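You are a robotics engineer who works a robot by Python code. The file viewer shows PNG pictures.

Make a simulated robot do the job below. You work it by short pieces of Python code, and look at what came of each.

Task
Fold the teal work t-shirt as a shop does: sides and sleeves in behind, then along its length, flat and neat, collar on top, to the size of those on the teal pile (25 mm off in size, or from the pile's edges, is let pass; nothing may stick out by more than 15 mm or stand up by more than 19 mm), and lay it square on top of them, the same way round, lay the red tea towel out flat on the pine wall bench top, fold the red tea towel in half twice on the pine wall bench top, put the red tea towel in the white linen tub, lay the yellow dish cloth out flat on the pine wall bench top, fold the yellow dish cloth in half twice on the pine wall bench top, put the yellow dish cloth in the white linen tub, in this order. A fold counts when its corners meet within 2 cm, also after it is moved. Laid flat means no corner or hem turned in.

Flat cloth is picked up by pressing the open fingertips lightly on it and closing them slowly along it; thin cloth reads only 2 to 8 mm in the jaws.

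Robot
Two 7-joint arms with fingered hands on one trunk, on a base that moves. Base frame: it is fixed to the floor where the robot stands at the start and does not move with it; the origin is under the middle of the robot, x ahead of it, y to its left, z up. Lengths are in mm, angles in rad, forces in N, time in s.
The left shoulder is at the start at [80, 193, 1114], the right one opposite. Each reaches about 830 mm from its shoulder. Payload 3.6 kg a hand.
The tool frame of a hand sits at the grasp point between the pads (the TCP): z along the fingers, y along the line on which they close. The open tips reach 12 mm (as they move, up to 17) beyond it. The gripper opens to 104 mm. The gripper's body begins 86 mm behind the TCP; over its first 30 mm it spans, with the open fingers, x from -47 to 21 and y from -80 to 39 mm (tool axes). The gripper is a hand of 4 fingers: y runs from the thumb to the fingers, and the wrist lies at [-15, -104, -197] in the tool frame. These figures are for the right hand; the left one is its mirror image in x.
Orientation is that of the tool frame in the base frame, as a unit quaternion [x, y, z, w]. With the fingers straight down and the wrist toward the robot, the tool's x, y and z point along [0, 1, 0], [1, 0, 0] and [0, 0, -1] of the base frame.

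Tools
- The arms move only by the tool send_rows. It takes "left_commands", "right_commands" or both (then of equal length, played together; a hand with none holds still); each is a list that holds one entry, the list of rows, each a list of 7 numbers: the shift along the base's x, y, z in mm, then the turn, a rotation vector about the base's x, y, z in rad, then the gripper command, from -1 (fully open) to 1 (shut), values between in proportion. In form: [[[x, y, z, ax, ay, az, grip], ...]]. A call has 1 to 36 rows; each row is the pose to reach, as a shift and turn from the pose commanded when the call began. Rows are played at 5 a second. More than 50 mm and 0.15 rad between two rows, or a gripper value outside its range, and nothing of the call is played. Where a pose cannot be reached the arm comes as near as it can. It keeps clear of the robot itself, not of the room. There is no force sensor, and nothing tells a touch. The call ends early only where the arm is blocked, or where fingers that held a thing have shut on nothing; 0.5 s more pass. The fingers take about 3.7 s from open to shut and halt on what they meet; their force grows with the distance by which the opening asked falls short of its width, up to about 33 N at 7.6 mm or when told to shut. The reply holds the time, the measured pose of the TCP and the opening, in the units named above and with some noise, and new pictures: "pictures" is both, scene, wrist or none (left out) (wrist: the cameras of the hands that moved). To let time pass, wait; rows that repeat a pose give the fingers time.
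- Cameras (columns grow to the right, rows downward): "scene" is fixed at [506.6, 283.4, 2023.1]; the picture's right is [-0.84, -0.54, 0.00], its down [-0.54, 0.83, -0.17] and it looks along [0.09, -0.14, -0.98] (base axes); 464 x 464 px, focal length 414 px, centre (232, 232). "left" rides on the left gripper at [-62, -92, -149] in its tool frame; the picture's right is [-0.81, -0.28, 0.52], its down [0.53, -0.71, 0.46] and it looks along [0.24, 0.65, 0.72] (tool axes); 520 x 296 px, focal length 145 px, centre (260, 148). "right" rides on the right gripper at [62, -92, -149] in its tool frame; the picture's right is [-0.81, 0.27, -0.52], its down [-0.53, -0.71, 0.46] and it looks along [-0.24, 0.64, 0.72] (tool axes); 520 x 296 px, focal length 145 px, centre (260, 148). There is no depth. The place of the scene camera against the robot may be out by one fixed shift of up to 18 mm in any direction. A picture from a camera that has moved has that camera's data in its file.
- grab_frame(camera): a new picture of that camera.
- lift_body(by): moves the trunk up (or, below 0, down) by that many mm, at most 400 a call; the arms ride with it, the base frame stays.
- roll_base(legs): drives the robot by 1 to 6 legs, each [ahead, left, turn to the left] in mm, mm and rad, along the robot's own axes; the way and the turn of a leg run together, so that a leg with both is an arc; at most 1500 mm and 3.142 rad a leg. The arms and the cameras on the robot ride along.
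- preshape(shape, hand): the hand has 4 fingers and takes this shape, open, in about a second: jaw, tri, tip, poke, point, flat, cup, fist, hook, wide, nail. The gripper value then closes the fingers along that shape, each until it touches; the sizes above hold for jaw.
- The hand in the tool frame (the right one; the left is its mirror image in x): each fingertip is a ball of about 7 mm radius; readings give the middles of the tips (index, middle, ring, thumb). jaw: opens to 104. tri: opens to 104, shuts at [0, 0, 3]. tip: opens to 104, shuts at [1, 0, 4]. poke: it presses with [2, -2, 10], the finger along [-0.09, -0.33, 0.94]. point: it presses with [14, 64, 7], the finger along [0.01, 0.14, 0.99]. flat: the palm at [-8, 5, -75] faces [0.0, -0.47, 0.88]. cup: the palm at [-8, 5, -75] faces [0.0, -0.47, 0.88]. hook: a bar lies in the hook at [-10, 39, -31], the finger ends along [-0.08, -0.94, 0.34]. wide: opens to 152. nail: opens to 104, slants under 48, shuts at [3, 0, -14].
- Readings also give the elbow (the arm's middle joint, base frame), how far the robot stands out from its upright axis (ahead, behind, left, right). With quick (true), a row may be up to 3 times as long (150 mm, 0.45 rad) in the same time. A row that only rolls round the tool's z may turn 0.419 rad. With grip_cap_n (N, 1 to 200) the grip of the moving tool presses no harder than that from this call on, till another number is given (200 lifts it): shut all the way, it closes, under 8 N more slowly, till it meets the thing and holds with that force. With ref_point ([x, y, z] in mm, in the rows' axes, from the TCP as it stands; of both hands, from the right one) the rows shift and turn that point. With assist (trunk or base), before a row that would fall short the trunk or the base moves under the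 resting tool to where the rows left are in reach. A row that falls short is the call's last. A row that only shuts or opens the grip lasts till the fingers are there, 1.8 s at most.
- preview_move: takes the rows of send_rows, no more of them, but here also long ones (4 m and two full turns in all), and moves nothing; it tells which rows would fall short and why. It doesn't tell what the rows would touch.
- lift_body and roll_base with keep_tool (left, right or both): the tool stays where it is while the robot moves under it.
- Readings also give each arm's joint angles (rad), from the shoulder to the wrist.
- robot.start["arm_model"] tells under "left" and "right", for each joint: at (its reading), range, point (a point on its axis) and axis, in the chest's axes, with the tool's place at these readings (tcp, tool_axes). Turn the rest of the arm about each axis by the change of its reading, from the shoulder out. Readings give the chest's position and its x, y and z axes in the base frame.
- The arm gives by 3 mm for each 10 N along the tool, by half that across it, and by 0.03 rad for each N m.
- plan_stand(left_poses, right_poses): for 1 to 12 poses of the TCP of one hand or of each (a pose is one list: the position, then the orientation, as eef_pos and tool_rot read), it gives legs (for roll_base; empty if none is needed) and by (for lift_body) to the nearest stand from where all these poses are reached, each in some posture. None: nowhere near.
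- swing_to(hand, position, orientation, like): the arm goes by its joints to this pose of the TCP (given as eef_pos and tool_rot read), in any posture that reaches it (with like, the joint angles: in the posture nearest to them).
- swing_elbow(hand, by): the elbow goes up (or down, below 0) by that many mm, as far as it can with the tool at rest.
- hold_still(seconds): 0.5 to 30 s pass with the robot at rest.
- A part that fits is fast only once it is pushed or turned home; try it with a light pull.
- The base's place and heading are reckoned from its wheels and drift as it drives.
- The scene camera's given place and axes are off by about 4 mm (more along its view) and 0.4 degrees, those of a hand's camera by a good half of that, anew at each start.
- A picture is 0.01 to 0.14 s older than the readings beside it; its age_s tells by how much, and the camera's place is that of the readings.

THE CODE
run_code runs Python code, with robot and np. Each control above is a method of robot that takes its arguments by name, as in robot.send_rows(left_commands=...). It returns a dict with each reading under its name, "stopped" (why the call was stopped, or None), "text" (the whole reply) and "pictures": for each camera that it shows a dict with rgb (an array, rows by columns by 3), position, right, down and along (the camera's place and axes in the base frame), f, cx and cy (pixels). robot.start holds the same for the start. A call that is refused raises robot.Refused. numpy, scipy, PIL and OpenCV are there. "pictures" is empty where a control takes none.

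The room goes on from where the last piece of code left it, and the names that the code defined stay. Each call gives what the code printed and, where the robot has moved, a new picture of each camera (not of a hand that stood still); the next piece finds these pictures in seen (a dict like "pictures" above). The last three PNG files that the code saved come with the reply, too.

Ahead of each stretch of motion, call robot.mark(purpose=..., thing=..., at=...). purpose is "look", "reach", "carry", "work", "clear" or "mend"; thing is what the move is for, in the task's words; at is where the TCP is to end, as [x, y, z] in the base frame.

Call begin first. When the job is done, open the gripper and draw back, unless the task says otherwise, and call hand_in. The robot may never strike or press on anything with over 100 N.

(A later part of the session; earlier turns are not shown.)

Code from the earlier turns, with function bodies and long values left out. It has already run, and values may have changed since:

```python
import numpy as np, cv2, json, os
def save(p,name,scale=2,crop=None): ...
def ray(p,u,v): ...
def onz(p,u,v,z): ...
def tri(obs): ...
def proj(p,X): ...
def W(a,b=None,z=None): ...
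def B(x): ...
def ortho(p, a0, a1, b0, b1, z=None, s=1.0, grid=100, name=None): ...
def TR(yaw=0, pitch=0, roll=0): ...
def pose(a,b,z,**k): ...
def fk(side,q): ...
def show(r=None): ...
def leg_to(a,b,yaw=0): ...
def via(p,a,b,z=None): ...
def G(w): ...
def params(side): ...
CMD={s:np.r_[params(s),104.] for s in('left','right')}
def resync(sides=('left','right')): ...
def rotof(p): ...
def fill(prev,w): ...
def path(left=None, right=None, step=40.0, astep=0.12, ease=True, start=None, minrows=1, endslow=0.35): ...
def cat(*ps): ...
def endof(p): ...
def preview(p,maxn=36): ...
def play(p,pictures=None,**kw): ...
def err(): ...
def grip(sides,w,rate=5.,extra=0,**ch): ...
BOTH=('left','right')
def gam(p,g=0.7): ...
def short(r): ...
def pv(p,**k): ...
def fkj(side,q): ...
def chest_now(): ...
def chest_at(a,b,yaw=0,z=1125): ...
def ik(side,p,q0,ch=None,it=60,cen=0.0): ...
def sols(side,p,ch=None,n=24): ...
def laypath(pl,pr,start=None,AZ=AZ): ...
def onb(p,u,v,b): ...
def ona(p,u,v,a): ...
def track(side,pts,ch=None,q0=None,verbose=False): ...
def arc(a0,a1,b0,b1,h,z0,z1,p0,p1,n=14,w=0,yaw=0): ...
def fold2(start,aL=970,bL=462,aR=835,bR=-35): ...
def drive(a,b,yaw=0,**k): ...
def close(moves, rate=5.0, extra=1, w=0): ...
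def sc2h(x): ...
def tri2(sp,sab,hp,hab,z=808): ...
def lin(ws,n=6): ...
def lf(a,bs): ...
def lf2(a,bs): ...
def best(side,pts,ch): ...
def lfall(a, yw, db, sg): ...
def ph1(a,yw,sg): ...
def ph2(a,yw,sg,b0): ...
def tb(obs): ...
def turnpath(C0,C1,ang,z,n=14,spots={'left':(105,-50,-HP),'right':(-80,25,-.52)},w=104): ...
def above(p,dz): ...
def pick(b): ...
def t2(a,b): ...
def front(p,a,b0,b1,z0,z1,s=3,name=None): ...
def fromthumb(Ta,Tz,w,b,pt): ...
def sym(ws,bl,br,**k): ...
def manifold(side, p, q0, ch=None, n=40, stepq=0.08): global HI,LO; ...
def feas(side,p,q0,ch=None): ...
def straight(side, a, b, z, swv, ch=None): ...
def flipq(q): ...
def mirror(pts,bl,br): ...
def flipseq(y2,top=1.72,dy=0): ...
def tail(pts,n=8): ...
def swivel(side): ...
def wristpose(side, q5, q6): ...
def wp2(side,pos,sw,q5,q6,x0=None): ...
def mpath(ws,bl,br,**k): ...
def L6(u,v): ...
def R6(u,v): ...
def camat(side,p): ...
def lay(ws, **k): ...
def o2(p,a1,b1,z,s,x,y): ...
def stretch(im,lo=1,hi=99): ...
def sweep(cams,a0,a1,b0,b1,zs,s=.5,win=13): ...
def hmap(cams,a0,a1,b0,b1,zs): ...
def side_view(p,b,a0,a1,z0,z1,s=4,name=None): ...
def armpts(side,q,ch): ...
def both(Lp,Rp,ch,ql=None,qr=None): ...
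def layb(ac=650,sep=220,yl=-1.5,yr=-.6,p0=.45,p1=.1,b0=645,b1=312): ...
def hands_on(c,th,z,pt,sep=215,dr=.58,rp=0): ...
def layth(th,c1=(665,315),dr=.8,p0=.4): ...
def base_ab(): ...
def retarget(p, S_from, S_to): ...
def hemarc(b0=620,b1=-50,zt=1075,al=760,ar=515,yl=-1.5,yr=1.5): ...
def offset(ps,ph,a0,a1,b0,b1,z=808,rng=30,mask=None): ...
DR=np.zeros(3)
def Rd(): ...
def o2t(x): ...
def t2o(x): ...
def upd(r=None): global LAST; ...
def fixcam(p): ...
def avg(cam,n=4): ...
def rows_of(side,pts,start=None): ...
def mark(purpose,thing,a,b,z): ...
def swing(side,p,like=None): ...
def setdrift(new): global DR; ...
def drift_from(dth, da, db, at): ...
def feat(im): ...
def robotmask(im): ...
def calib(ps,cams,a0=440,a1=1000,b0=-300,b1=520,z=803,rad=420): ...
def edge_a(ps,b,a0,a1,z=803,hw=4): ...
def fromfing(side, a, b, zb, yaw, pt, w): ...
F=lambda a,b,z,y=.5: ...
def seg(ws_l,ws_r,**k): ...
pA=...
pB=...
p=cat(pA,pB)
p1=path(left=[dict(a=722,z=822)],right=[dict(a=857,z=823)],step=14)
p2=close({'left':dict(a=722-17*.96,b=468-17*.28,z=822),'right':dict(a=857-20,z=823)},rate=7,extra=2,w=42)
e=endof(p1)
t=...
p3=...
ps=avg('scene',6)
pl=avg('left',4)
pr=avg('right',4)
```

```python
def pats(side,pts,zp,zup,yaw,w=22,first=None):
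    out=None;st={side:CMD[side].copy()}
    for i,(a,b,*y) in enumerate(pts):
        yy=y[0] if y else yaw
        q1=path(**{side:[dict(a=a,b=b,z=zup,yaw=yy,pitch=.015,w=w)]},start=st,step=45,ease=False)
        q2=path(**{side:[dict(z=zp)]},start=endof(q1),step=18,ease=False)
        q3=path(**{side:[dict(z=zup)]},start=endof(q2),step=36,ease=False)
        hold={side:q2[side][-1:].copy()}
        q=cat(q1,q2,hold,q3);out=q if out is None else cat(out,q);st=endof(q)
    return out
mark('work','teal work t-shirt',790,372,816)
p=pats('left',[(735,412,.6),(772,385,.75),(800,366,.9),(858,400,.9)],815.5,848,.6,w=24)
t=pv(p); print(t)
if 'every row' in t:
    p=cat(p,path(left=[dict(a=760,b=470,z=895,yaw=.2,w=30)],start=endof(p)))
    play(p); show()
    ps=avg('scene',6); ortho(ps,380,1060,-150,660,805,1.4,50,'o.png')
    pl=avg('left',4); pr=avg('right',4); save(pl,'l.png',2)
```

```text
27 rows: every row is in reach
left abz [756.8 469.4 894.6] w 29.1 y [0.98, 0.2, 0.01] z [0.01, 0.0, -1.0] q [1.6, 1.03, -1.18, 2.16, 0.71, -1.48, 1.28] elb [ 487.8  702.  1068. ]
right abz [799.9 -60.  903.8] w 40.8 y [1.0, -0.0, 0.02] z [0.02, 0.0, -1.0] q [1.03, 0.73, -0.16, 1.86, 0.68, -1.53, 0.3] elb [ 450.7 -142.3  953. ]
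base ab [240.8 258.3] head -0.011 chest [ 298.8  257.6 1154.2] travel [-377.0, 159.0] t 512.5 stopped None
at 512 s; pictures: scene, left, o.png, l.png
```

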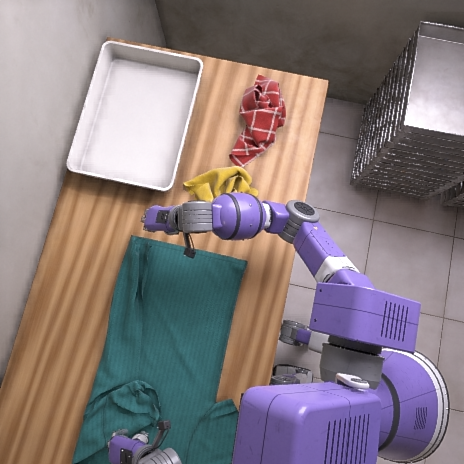

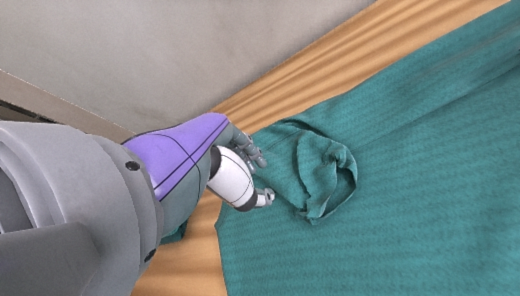

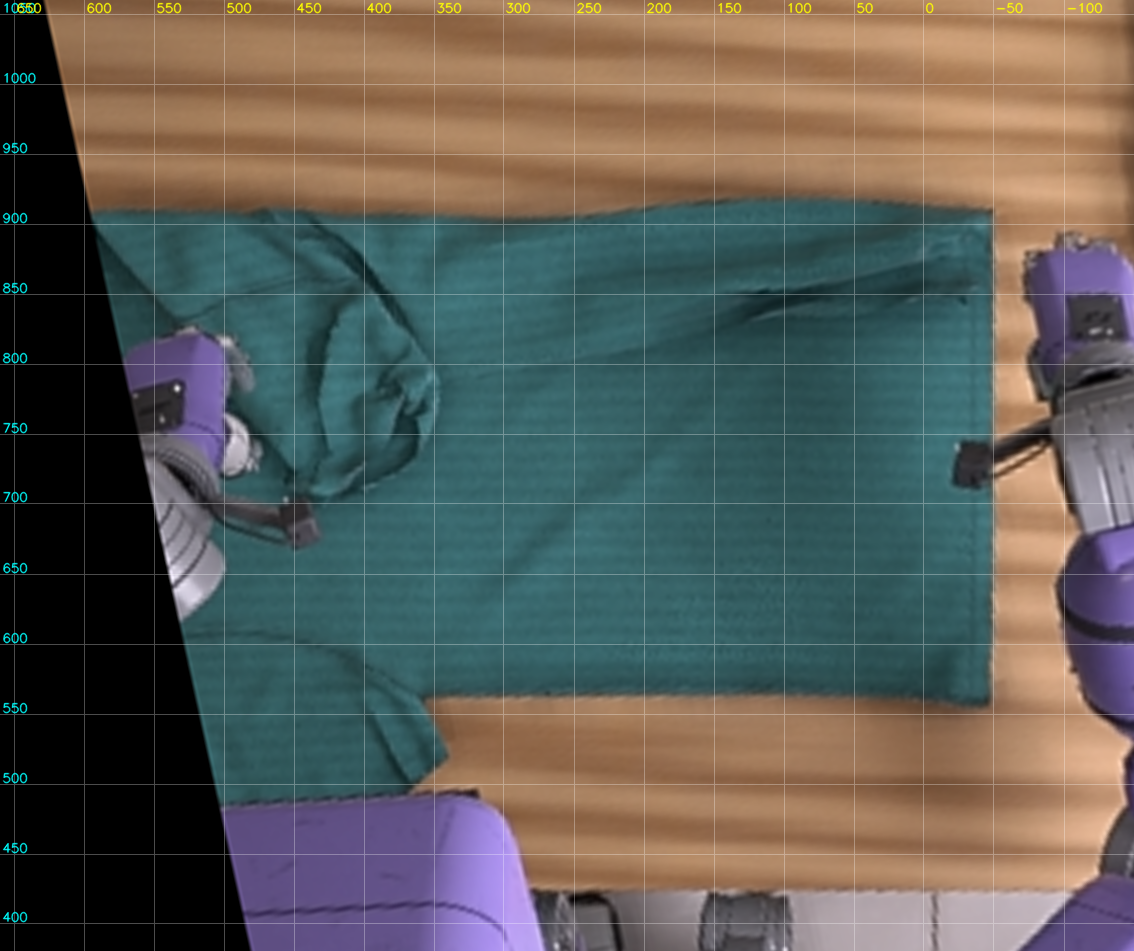

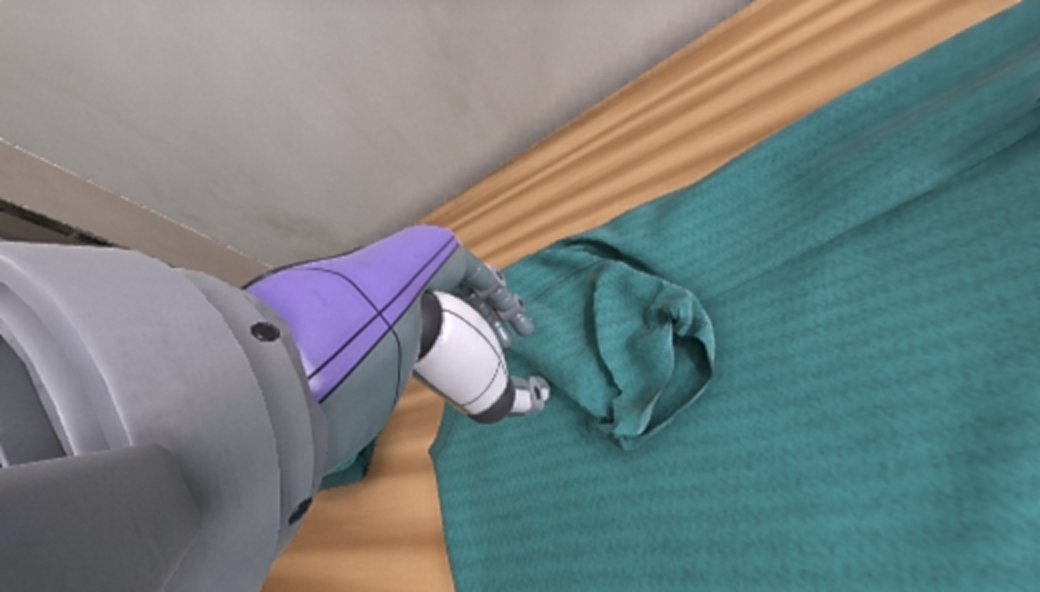

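```python
mark('reach','teal work t-shirt',470,490,870)
drive(62,250,0)
ps=avg('scene',6); pl=avg('left',3); pr=avg('right',3); setdrift(calib(ps,[pl,pr])); show()
ortho(ps,380,1060,-150,660,805,1.4,50,'o.png'); ortho(pl,380,760,300,700,803,2.4,20,'o2.png')
```

```text
drift [-0.   4.4  8.3] fit 0.63
left abz [559.5 451.8 895.3] w 29.1 y [0.97, 0.25, 0.01] z [0.01, 0.0, -1.0] q [1.6, 1.03, -1.18, 2.16, 0.72, -1.48, 1.28] elb [ 281.1  672.4 1068. ]
right abz [625.8 -74.9 904.2] w 40.8 y [1.0, 0.04, 0.02] z [0.02, 0.0, -1.0] q [1.03, 0.73, -0.16, 1.86, 0.68, -1.53, 0.3] elb [ 281.5 -172.4  953. ]
base ab [ 54.  219.2] head 0.031 chest [ 110.7  219.7 1154.3] travel [-378.0, 158.0] t 514.3 stopped None
at 514 s; pictures: scene, right, left, o.png, o2.png
```

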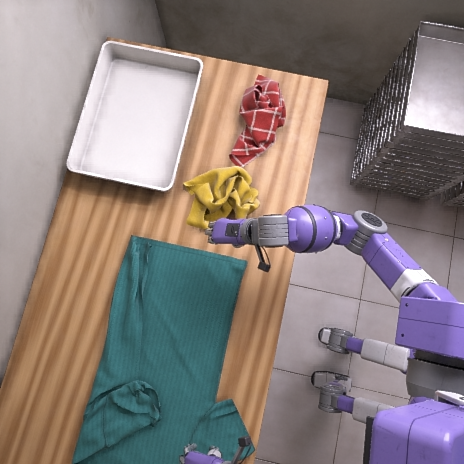

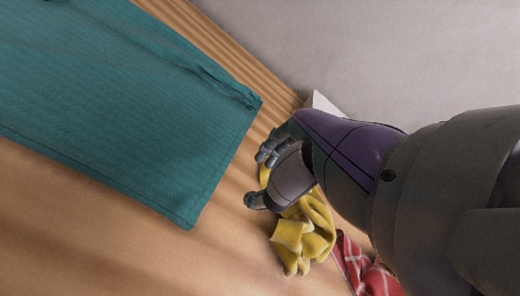

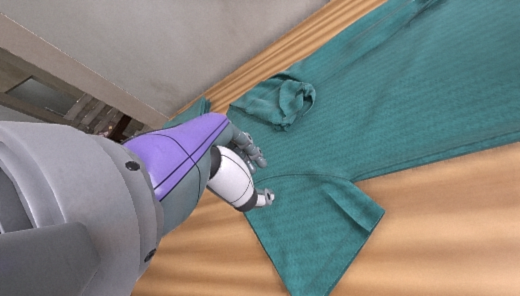

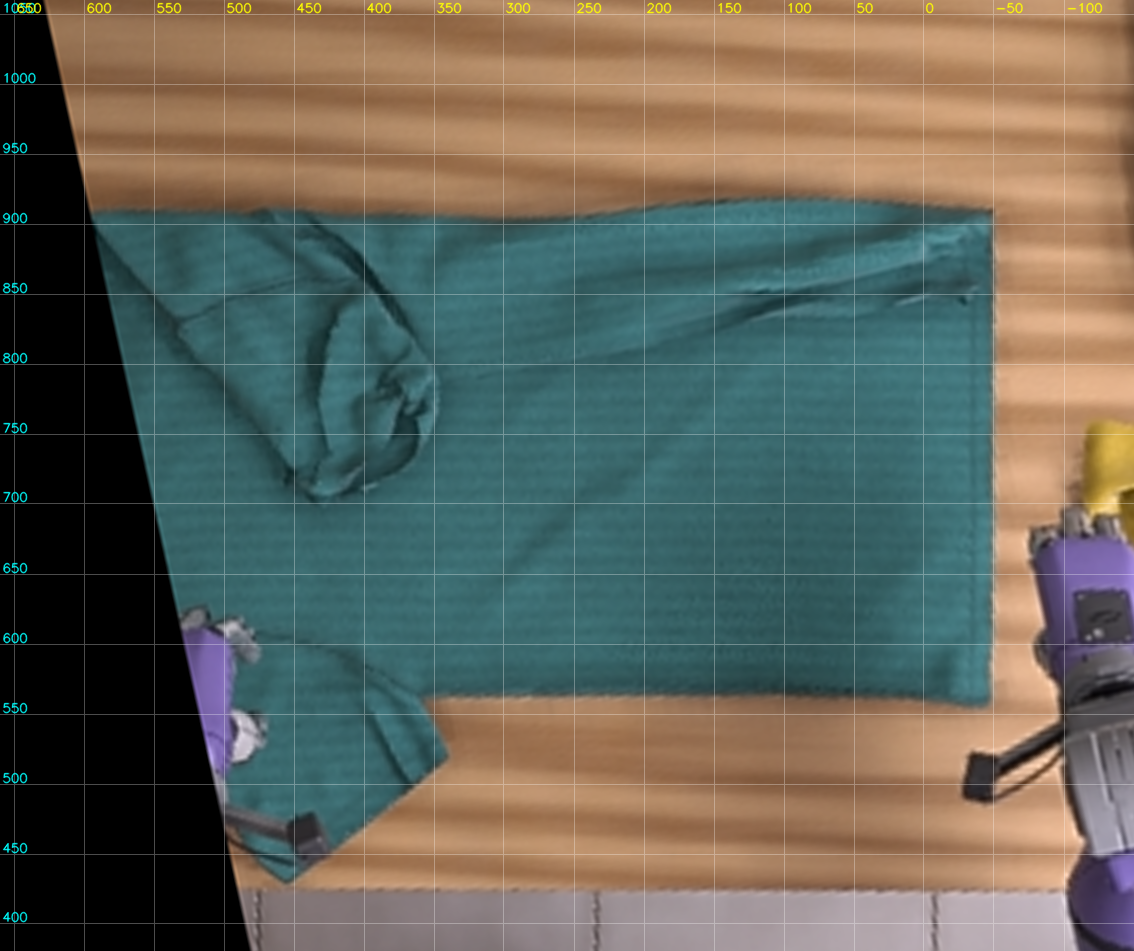

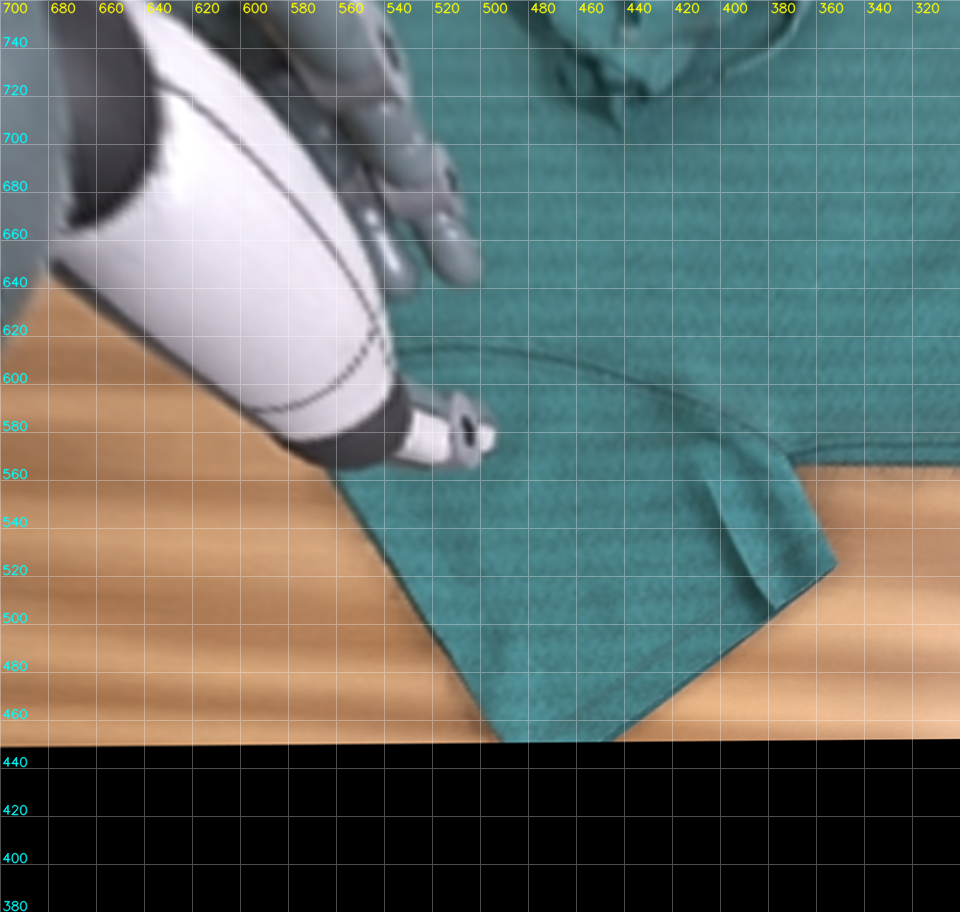

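```python
p=path(left=[dict(a=500,b=464,z=875,yaw=.1),dict(a=456,b=468,z=845,yaw=0,w=22)],right=[dict(a=600,b=-40,z=880),dict(a=581,b=-20,z=845,yaw=0,w=24)],step=32)
t=pv(p); print(t)
if 'every row' in t:
    play(p); show()
    pl=avg('left',4); pr=avg('right',4); ortho(pl,390,590,380,580,803,4,20,'o2.png'); ortho(pr,500,700,-90,110,803,4,20,'o3.png')
```

```text
6 rows: every row is in reach
left abz [457.1 467.8 845. ] w 21.6 y [1.0, 0.0, 0.01] z [0.01, -0.0, -1.0] q [1.36, 1.37, -1.23, 2.44, 0.57, -1.15, 1.22] elb [ 185.3  715.3 1090.9]
right abz [581.  -19.9 845.1] w 21.6 y [1.0, 0.0, 0.02] z [0.02, -0.0, -1.0] q [0.82, 0.66, -0.22, 2.06, 0.49, -1.51, 0.49] elb [ 241.4 -156.4  915. ]
base ab [ 53.6 219.1] head 0.031 chest [ 110.9  219.7 1154.2] travel [-378.0, 158.0] t 516.7 stopped None
at 517 s; pictures: scene, right, left, o2.png, o3.png
```

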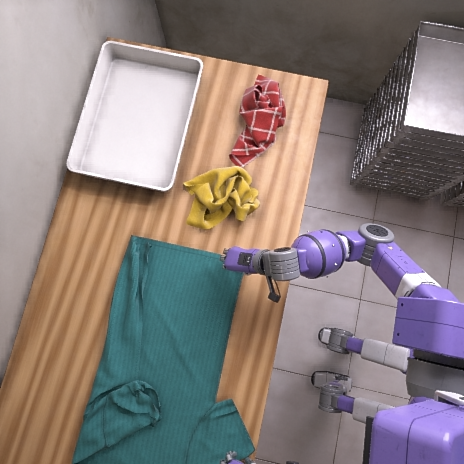

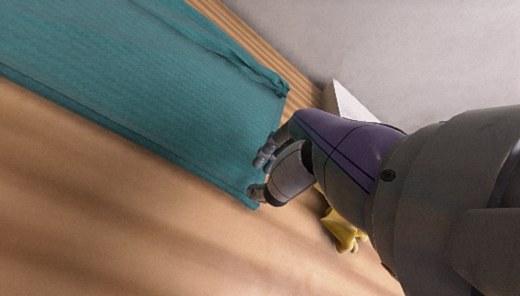

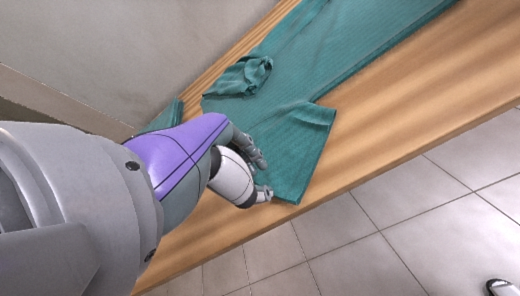

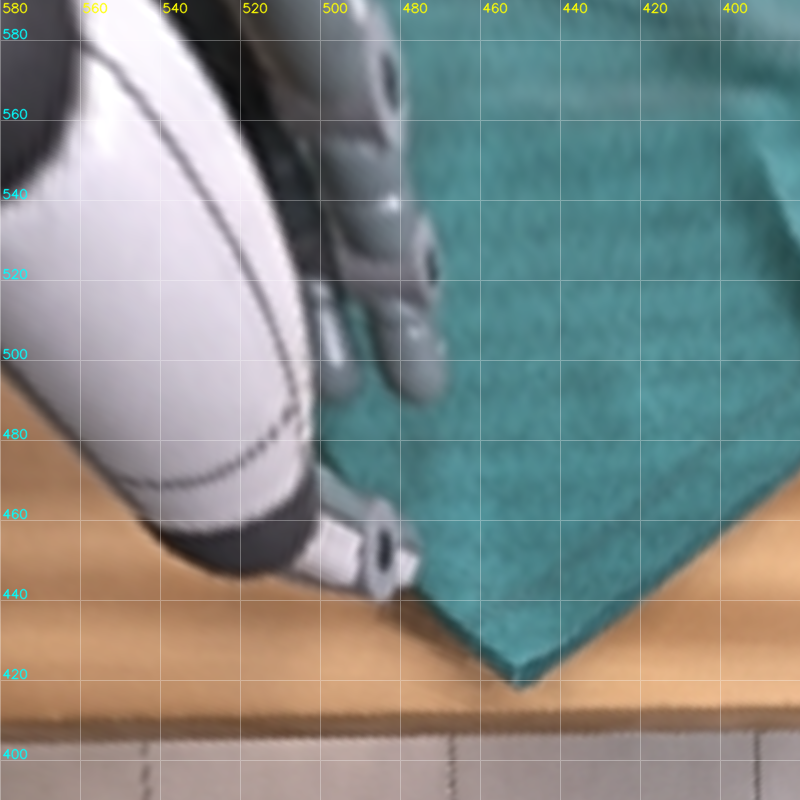

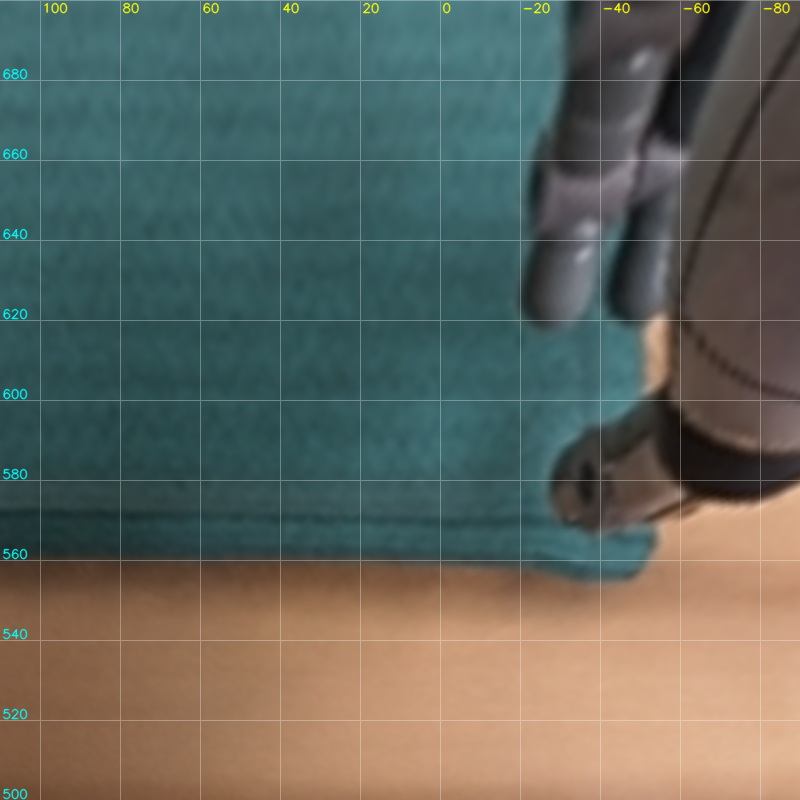

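```python
ps=avg('scene',6); pl=avg('left',4); pr=avg('right',4); setdrift(calib(ps,[pl,pr],a0=400)); print(DR*[1000,1,1]); show()
ortho(pl,390,790,300,600,803,2.5,20,'o2.png'); ortho(pr,500,940,-90,210,803,2.5,20,'o3.png')
```

```text
drift [ 0.  -3.7 -3.9] fit 0.634
[-59.2 -10.1   5. ]
left abz [465.8 474.9 845. ] w 21.6 y [1.0, -0.01, 0.01] z [0.01, -0.0, -1.0] q [1.36, 1.37, -1.23, 2.44, 0.57, -1.15, 1.22] elb [ 197.5  726.2 1090.9]
right abz [582.9 -14.4 845.1] w 21.6 y [1.0, -0.01, 0.02] z [0.02, -0.0, -1.0] q [0.82, 0.66, -0.22, 2.06, 0.49, -1.51, 0.49] elb [ 241.5 -146.2  915. ]
base ab [ 58.9 231.8] head 0.018 chest [ 116.2  231.6 1154.2] travel [-378.0, 158.0] t 516.7 stopped None
at 517 s; pictures: o2.png, o3.png
```

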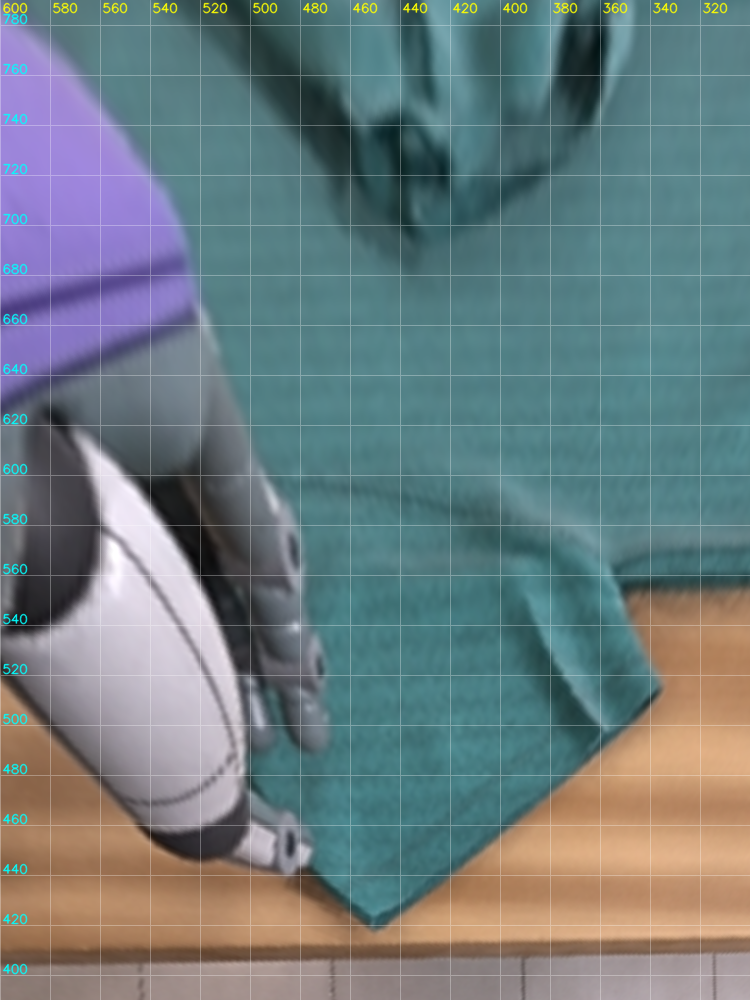

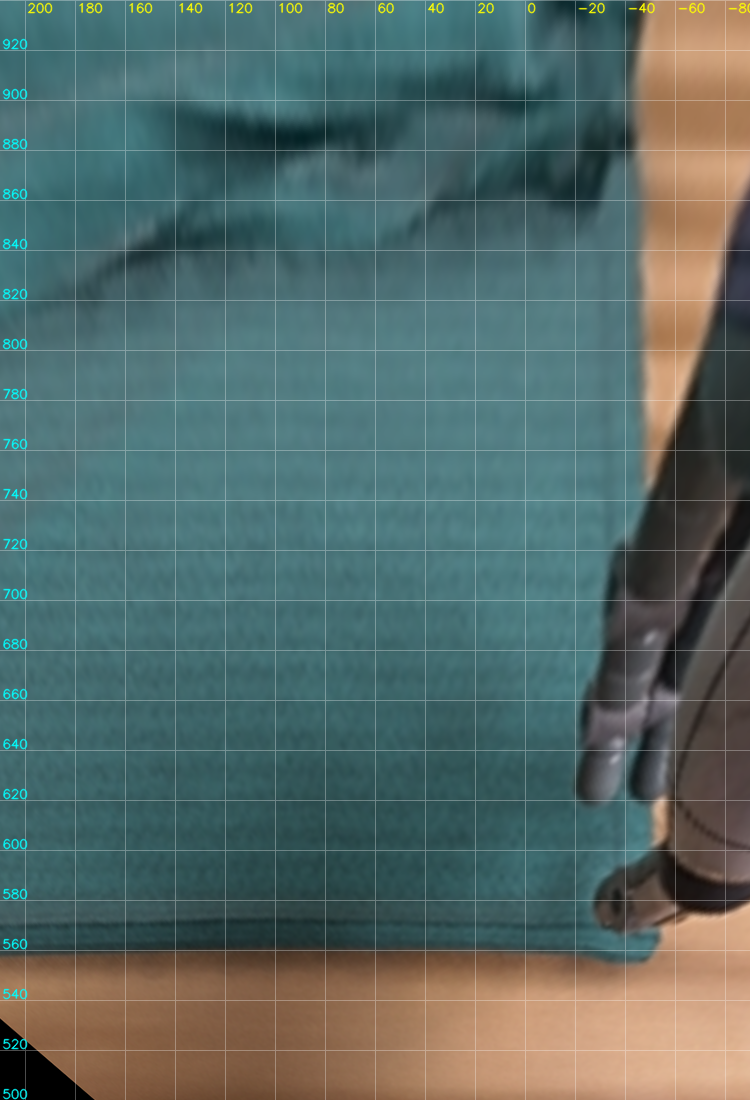

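```python
def recal(**k):
    ps=avg('scene',6); setdrift(calib(ps,[avg('left',3),avg('right',3)],**k)); return ps,avg('left',4),avg('right',4)
pl=avg('left',4); pr=avg('right',4)
ortho(pl,390,590,380,580,803,4,20,'o2.png'); ortho(pr,500,700,-90,110,803,4,20,'o3.png')
```

```text
at 517 s; pictures: o2.png, o3.png
```

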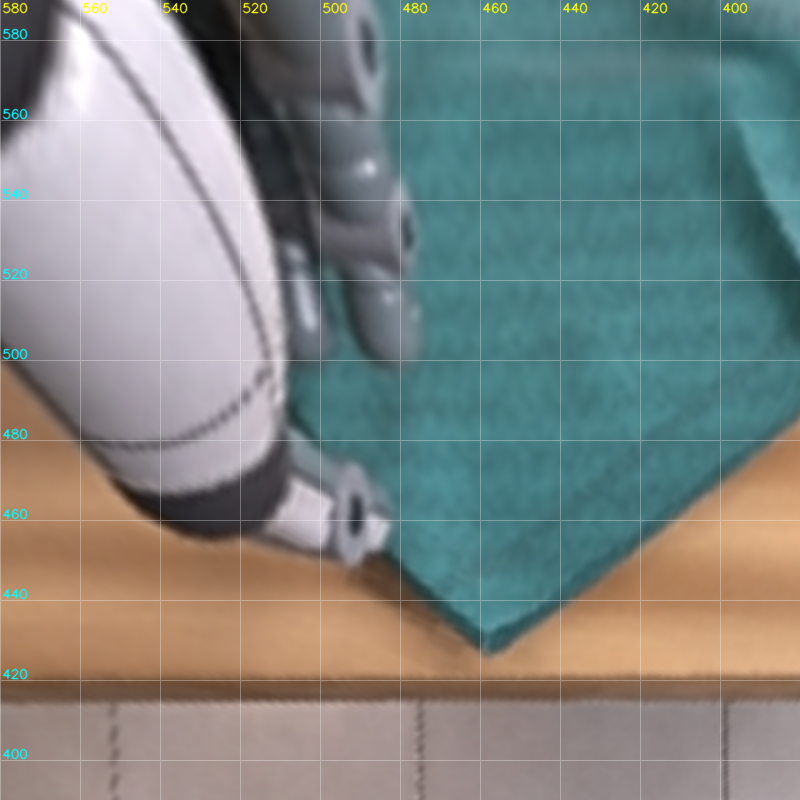

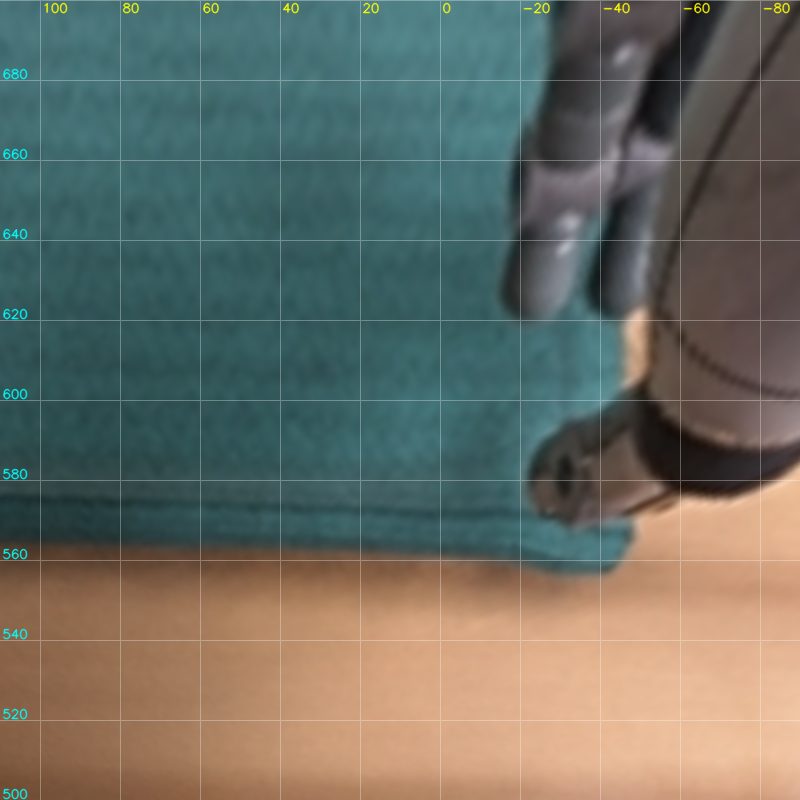

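```python
mark('reach','teal work t-shirt',454,458,811)
p1=path(left=[dict(a=454,b=458,z=828,yaw=0,w=20),dict(z=811)],right=[dict(a=579,b=-22,z=828,yaw=0,w=20),dict(z=811.5)],step=18)
play(p1); play(close({'left':dict(a=463),'right':dict(a=588)},rate=5,extra=1),grip_cap_n=18); show()
mark('work','teal work t-shirt',706,-22,826)
pA=path(left=[dict(a=555,z=907),dict(a=646,z=998,pitch=.05)],right=[dict(a=620,z=846),dict(a=652,z=879)],step=30,endslow=.6)
pB=path(left=[dict(a=702,z=943,pitch=.12),dict(a=757,z=888,pitch=.2),dict(a=806,z=840,pitch=.28)],right=[dict(a=670,z=862),dict(a=688,z=844),dict(a=704,z=828,pitch=.08)],step=28,start=endof(pA))
print(pv(cat(pA,pB)))
play(pA); show()
pl=avg('left',4); pr=avg('right',4); save(pl,'l.png',2); save(pr,'r.png',2)
```

```text
left abz [464.1 458.1 812.9] w 7.3 y [1.0, 0.0, 0.02] z [0.02, -0.0, -1.0] q [1.28, 1.28, -1.27, 2.41, 0.42, -1.18, 1.3] elb [ 211.3  716.6 1066. ]
right abz [587.8 -22.2 812.6] w 7.8 y [1.0, -0.0, 0.02] z [0.02, -0.0, -1.0] q [0.77, 0.66, -0.23, 1.99, 0.47, -1.39, 0.45] elb [ 230.4 -144.9  909. ]
base ab [ 58.9 231.8] head 0.018 chest [ 115.7  231.5 1154.3] travel [-378.0, 158.0] t 519.7 stopped None
20 rows: every row is in reach
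STOPPED stopped in row 6 (left hand): the held thing left the tool; the commanded pose is now the measured one
time_s: 521.2
left_eef_pos: [383.3, 607.4, 904.0]
left_tool_rot: [0.592, 0.806, 0.003, 0.003]
left_gripper_width: 0.0
left_shape: jaw
left_fingertips: [[-7.9, 6.1, 4.0], [11.8, 4.7, 3.9], [27.7, 3.2, 0.5], [1.0, -3.5, 1.5]]
left_joint angles: [1.59, 1.134, -1.148, 2.199, 0.824, -1.307, 1.047]
left_elbow: [38.0, 751.0, 1080.0]
right_eef_pos: [587.7, 168.1, 844.6]
right_tool_rot: [0.594, 0.804, 0.008, 0.007]
right_gripper_width: 5.2
right_shape: jaw
right_fingertips: [[7.8, 10.4, 3.7], [-9.9, 7.2, 2.0], [-28.0, 5.1, 0.2], [1.4, -2.4, 1.2]]
right_joint angles: [0.925, 0.634, -0.255, 1.906, 0.501, -1.461, 0.417]
right_elbow: [285.0, -47.0, 921.0]
left joints allow a turn about the tool's z of: [3.84, -1.92]
right joints allow a turn about the tool's z of: [3.316, -3.316]
trunk travel left (down, up): [-378.0, 158.0]
robot x, y, heading: [-22.6, 243.8, 0.319]
stands out: [600.0, 260.0, 540.0, 450.0]
chest position: [32.1, 260.6, 1154.9]
chest axes: [[0.8234, 0.2724, -0.4977], [-0.3141, 0.9494, 0.0], [0.4726, 0.1563, 0.8673]]
stopped in row 6 (left hand): the held thing left the tool; the commanded pose is now the measured one
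left abz [554.4 458.6 904. ] w 0.0 y [1.0, 0.0, 0.01] z [0.01, -0.0, -1.0] q [1.59, 1.13, -1.15, 2.2, 0.82, -1.31, 1.05] elb [ 267.3  698.2 1080. ]
right abz [619.2 -21.6 844.6] w 5.2 y [1.0, -0.0, 0.02] z [0.02, -0.0, -1.0] q [0.92, 0.63, -0.26, 1.91, 0.5, -1.46, 0.42] elb [ 266.3 -137.2  921. ]
base ab [ 58.9 231.8] head 0.018 chest [ 116.1  231.6 1154.9] travel [-378.0, 158.0] t 521.2 stopped stopped in row 6 (left hand): the held thing left the tool; the commanded pose is now the measured one
at 521 s; pictures: scene, right, left, l.png, r.png
```

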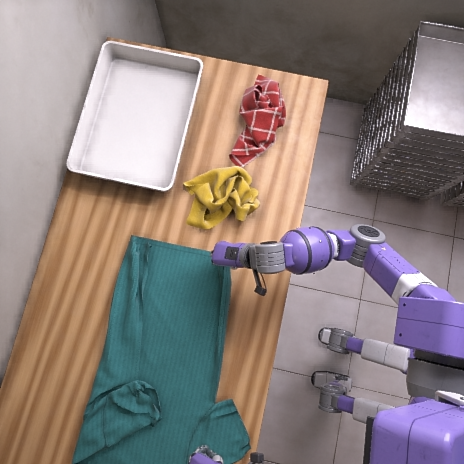

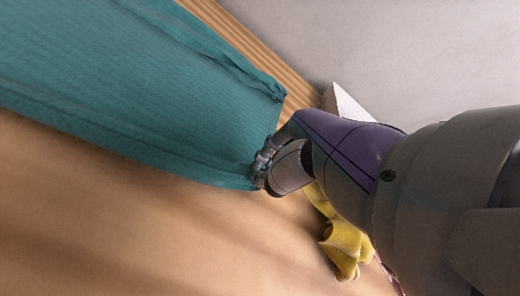

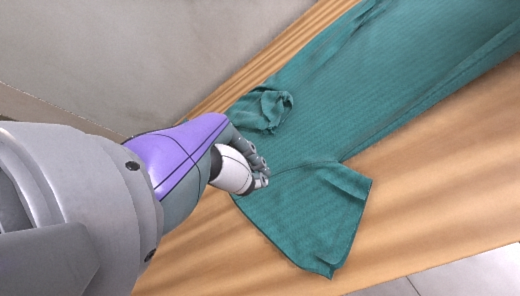

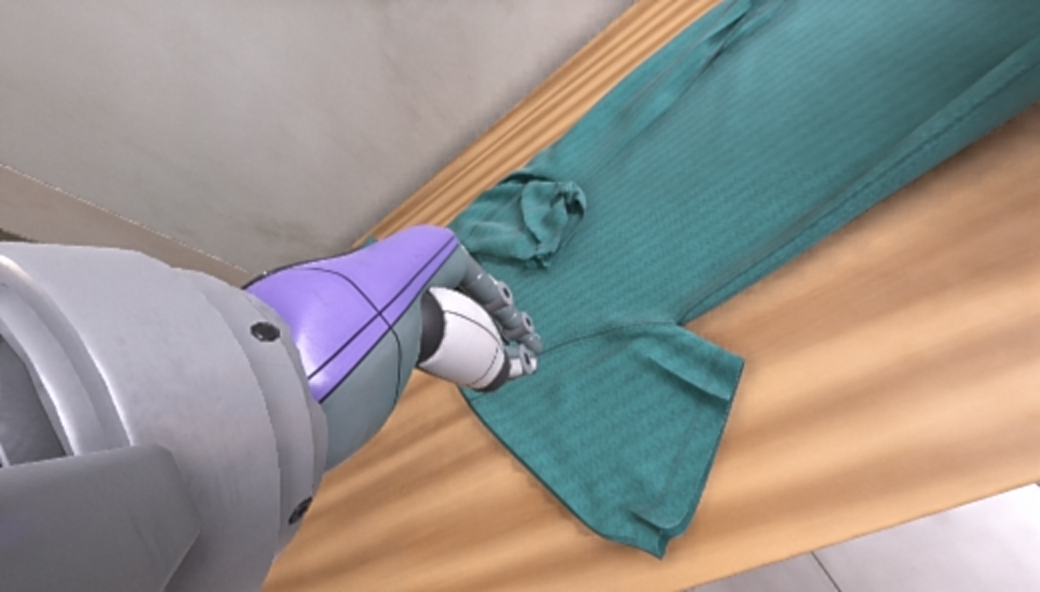

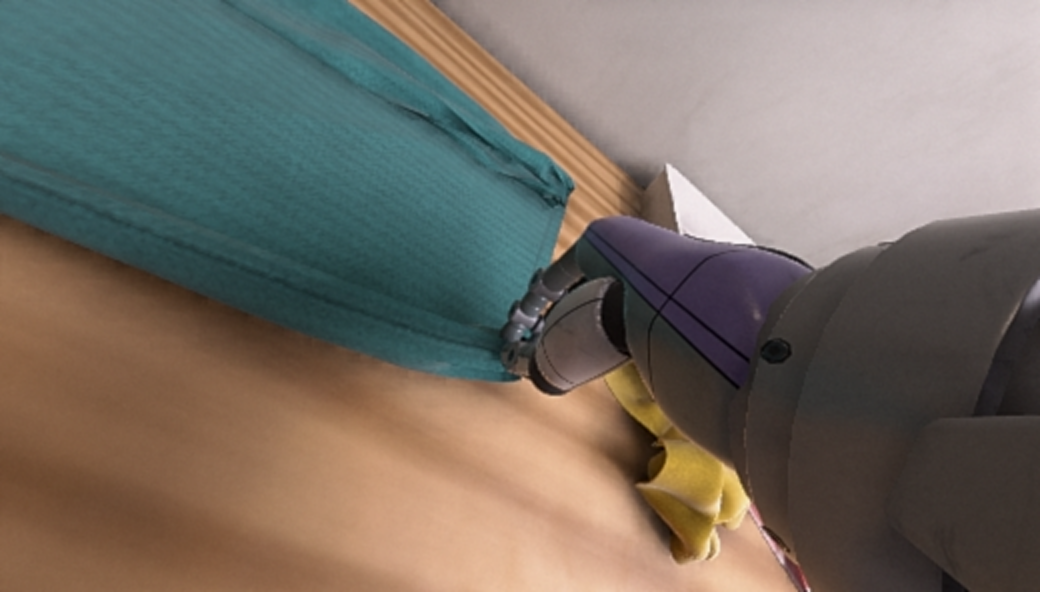

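```python
ortho(pl,400,600,380,580,804,4,20,'o2.png')
```

```text
at 521 s; pictures: o2.png
```

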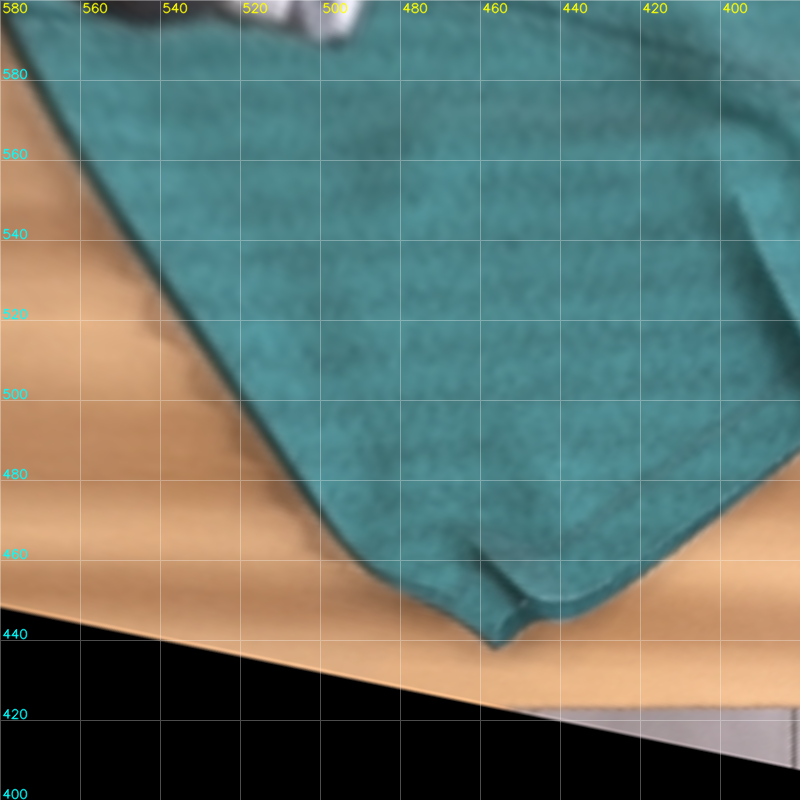

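```python
mark('mend','teal work t-shirt',463,460,811)
p1=path(left=[dict(a=505,b=460,z=880,w=28),dict(a=463,b=460,z=838,yaw=0,pitch=.015,w=28),dict(z=810.8)],step=25)
play(p1); play(close({'left':dict(a=476)},rate=5,extra=1),grip_cap_n=18); show()
mark('work','teal work t-shirt',652,-22,879)
pA=path(left=[dict(a=560,z=900),dict(a=646,z=986,pitch=.05)],right=[dict(a=622,z=848),dict(a=652,b=-22,z=879)],step=26,endslow=.6)
play(pA); show()
pl=avg('left',4); pr=avg('right',4); save(pl,'l.png',2); save(pr,'r.png',2)
```

```text
left abz [475.6 459.6 812.9] w 9.6 y [1.0, 0.0, 0.02] z [0.02, -0.0, -1.0] q [1.28, 1.26, -1.25, 2.38, 0.44, -1.16, 1.28] elb [ 214.8  714.5 1063. ]
right abz [618.8 -21.7 844.8] w 5.2 y [1.0, -0.0, 0.02] z [0.02, -0.0, -1.0] q [0.92, 0.63, -0.26, 1.91, 0.5, -1.46, 0.42] elb [ 266.3 -137.2  921. ]
base ab [ 58.9 231.8] head 0.018 chest [ 115.6  231.5 1155. ] travel [-378.0, 158.0] t 525.5 stopped None
left abz [645.4 459.6 986.2] w 3.6 y [1.0, -0.0, 0.06] z [0.06, -0.0, -1.0] q [1.8, 0.94, -1.08, 1.86, 0.96, -1.38, 0.83] elb [ 325.9  664.3 1099. ]
right abz [652.1 -21.8 879.2] w 5.2 y [1.0, -0.0, 0.02] z [0.02, -0.0, -1.0] q [1.09, 0.6, -0.28, 1.8, 0.52, -1.51, 0.38] elb [ 304.1 -126.9  939. ]
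base ab [ 58.9 231.8] head 0.018 chest [ 116.   231.6 1155.4] travel [-378.0, 158.0] t 528.7 stopped None
at 529 s; pictures: scene, right, left, l.png, r.png
```

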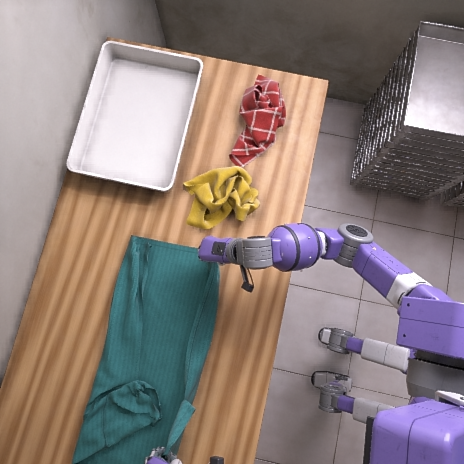

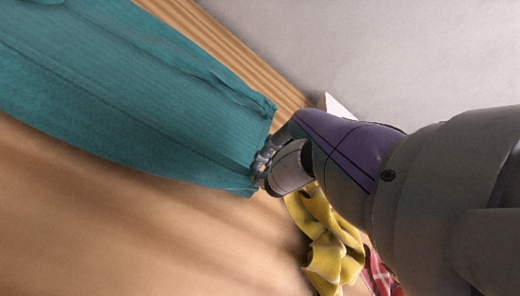

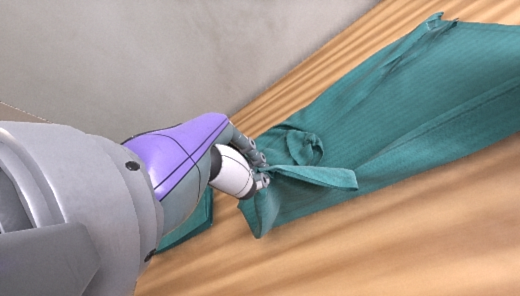

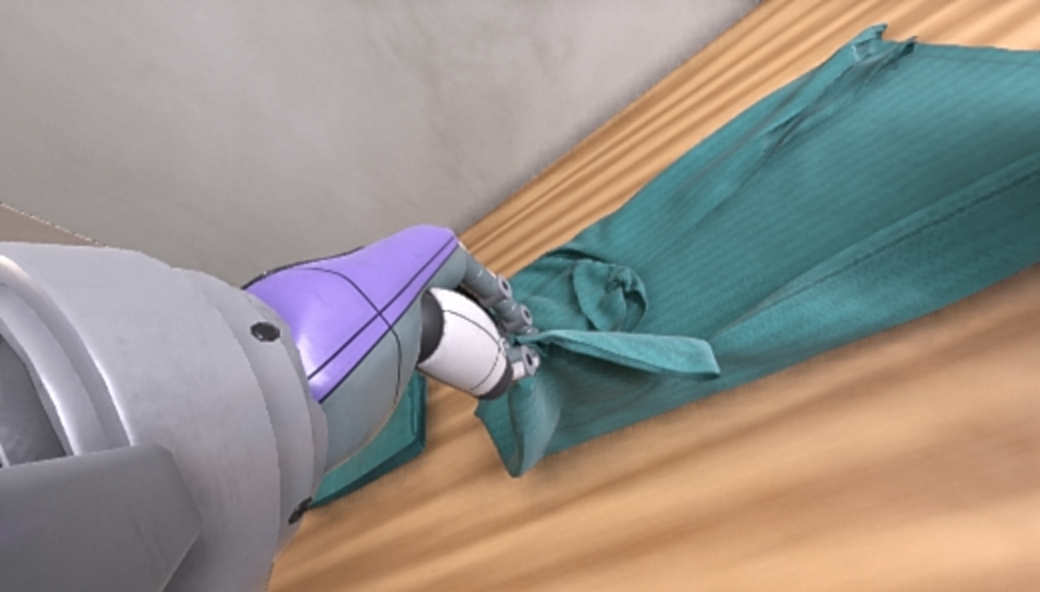

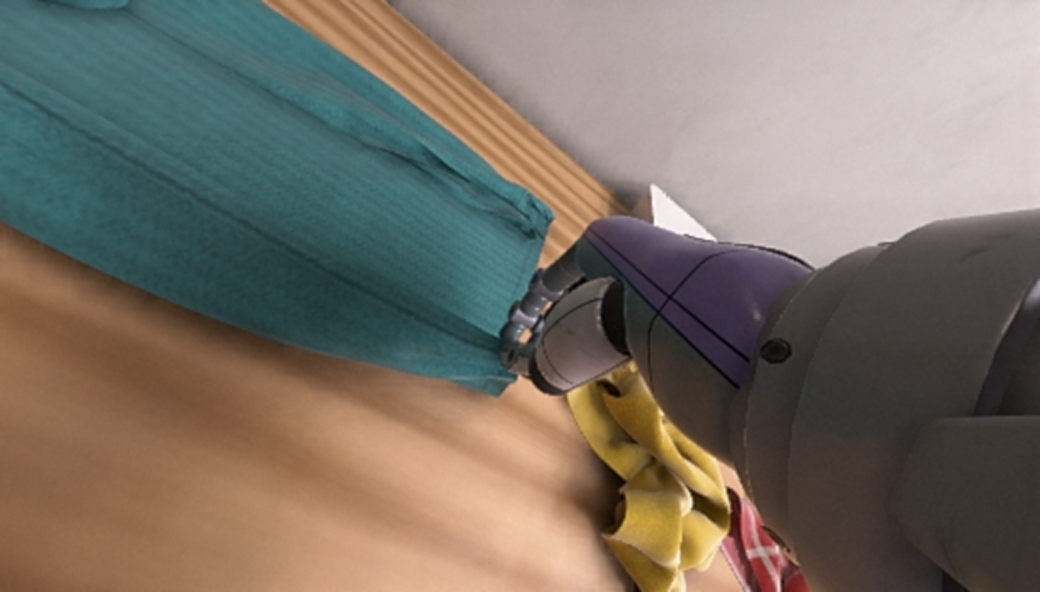

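```python
mark('work','teal work t-shirt',704,-22,828)
pB=path(left=[dict(a=697,z=935,pitch=.1),dict(a=748,z=884,pitch=.16),dict(a=794,z=839,pitch=.22)],right=[dict(a=670,z=862),dict(a=688,z=844),dict(a=704,z=828,pitch=.05)],step=26)
play(pB); show()
ps=avg('scene',6); ortho(ps,380,1060,-150,660,805,1.4,50,'o.png')
pl=avg('left',4); pr=avg('right',4); save(pl,'l.png',2); save(pr,'r.png',2)
def widths(ps,bs,z=807,n=(590,700),f=(870,990)):
    for b in bs:
        e1,e2=edge_a(ps,b,*n,z=z),edge_a(ps,b,*f,z=z); print(b,e1,e2,round(e2[0]-e1[0]) if len(e1)==1==len(e2) else '')
widths(ps,(500,460,420,380,340,300,240,180,120,60,20))
```

```text
left abz [792.5 459.2 838.8] w 3.4 y [0.98, -0.0, 0.22] z [0.22, 0.0, -0.98] q [1.63, 0.58, -1.17, 1.13, 0.67, -0.78, 0.68] elb [ 378.9  578.7 1033. ]
right abz [703.8 -21.8 828.7] w 5.2 y [1.0, -0.0, 0.05] z [0.05, 0.0, -1.0] q [1.13, 0.52, -0.34, 1.52, 0.46, -1.28, 0.3] elb [ 321.  -102.9  934. ]
base ab [ 58.9 231.8] head 0.018 chest [ 116.1  231.6 1154.5] travel [-378.0, 158.0] t 531.5 stopped None
500 [636.6] [908.3] 272
460 [690.2, 682.1, 633.9] [910.5] 
420 [633.0] [906.4] 273
380 [631.5] [906.0] 274
340 [629.4] [905.4] 276
300 [627.5] [902.1] 275
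240 [626.0] [905.3] 279
180 [627.6] [912.8] 285
120 [631.5] [917.1] 286
60 [633.6] [916.8] 283
20 [637.7] [913.5] 276
at 532 s; pictures: scene, right, left, o.png, l.png, r.png
```

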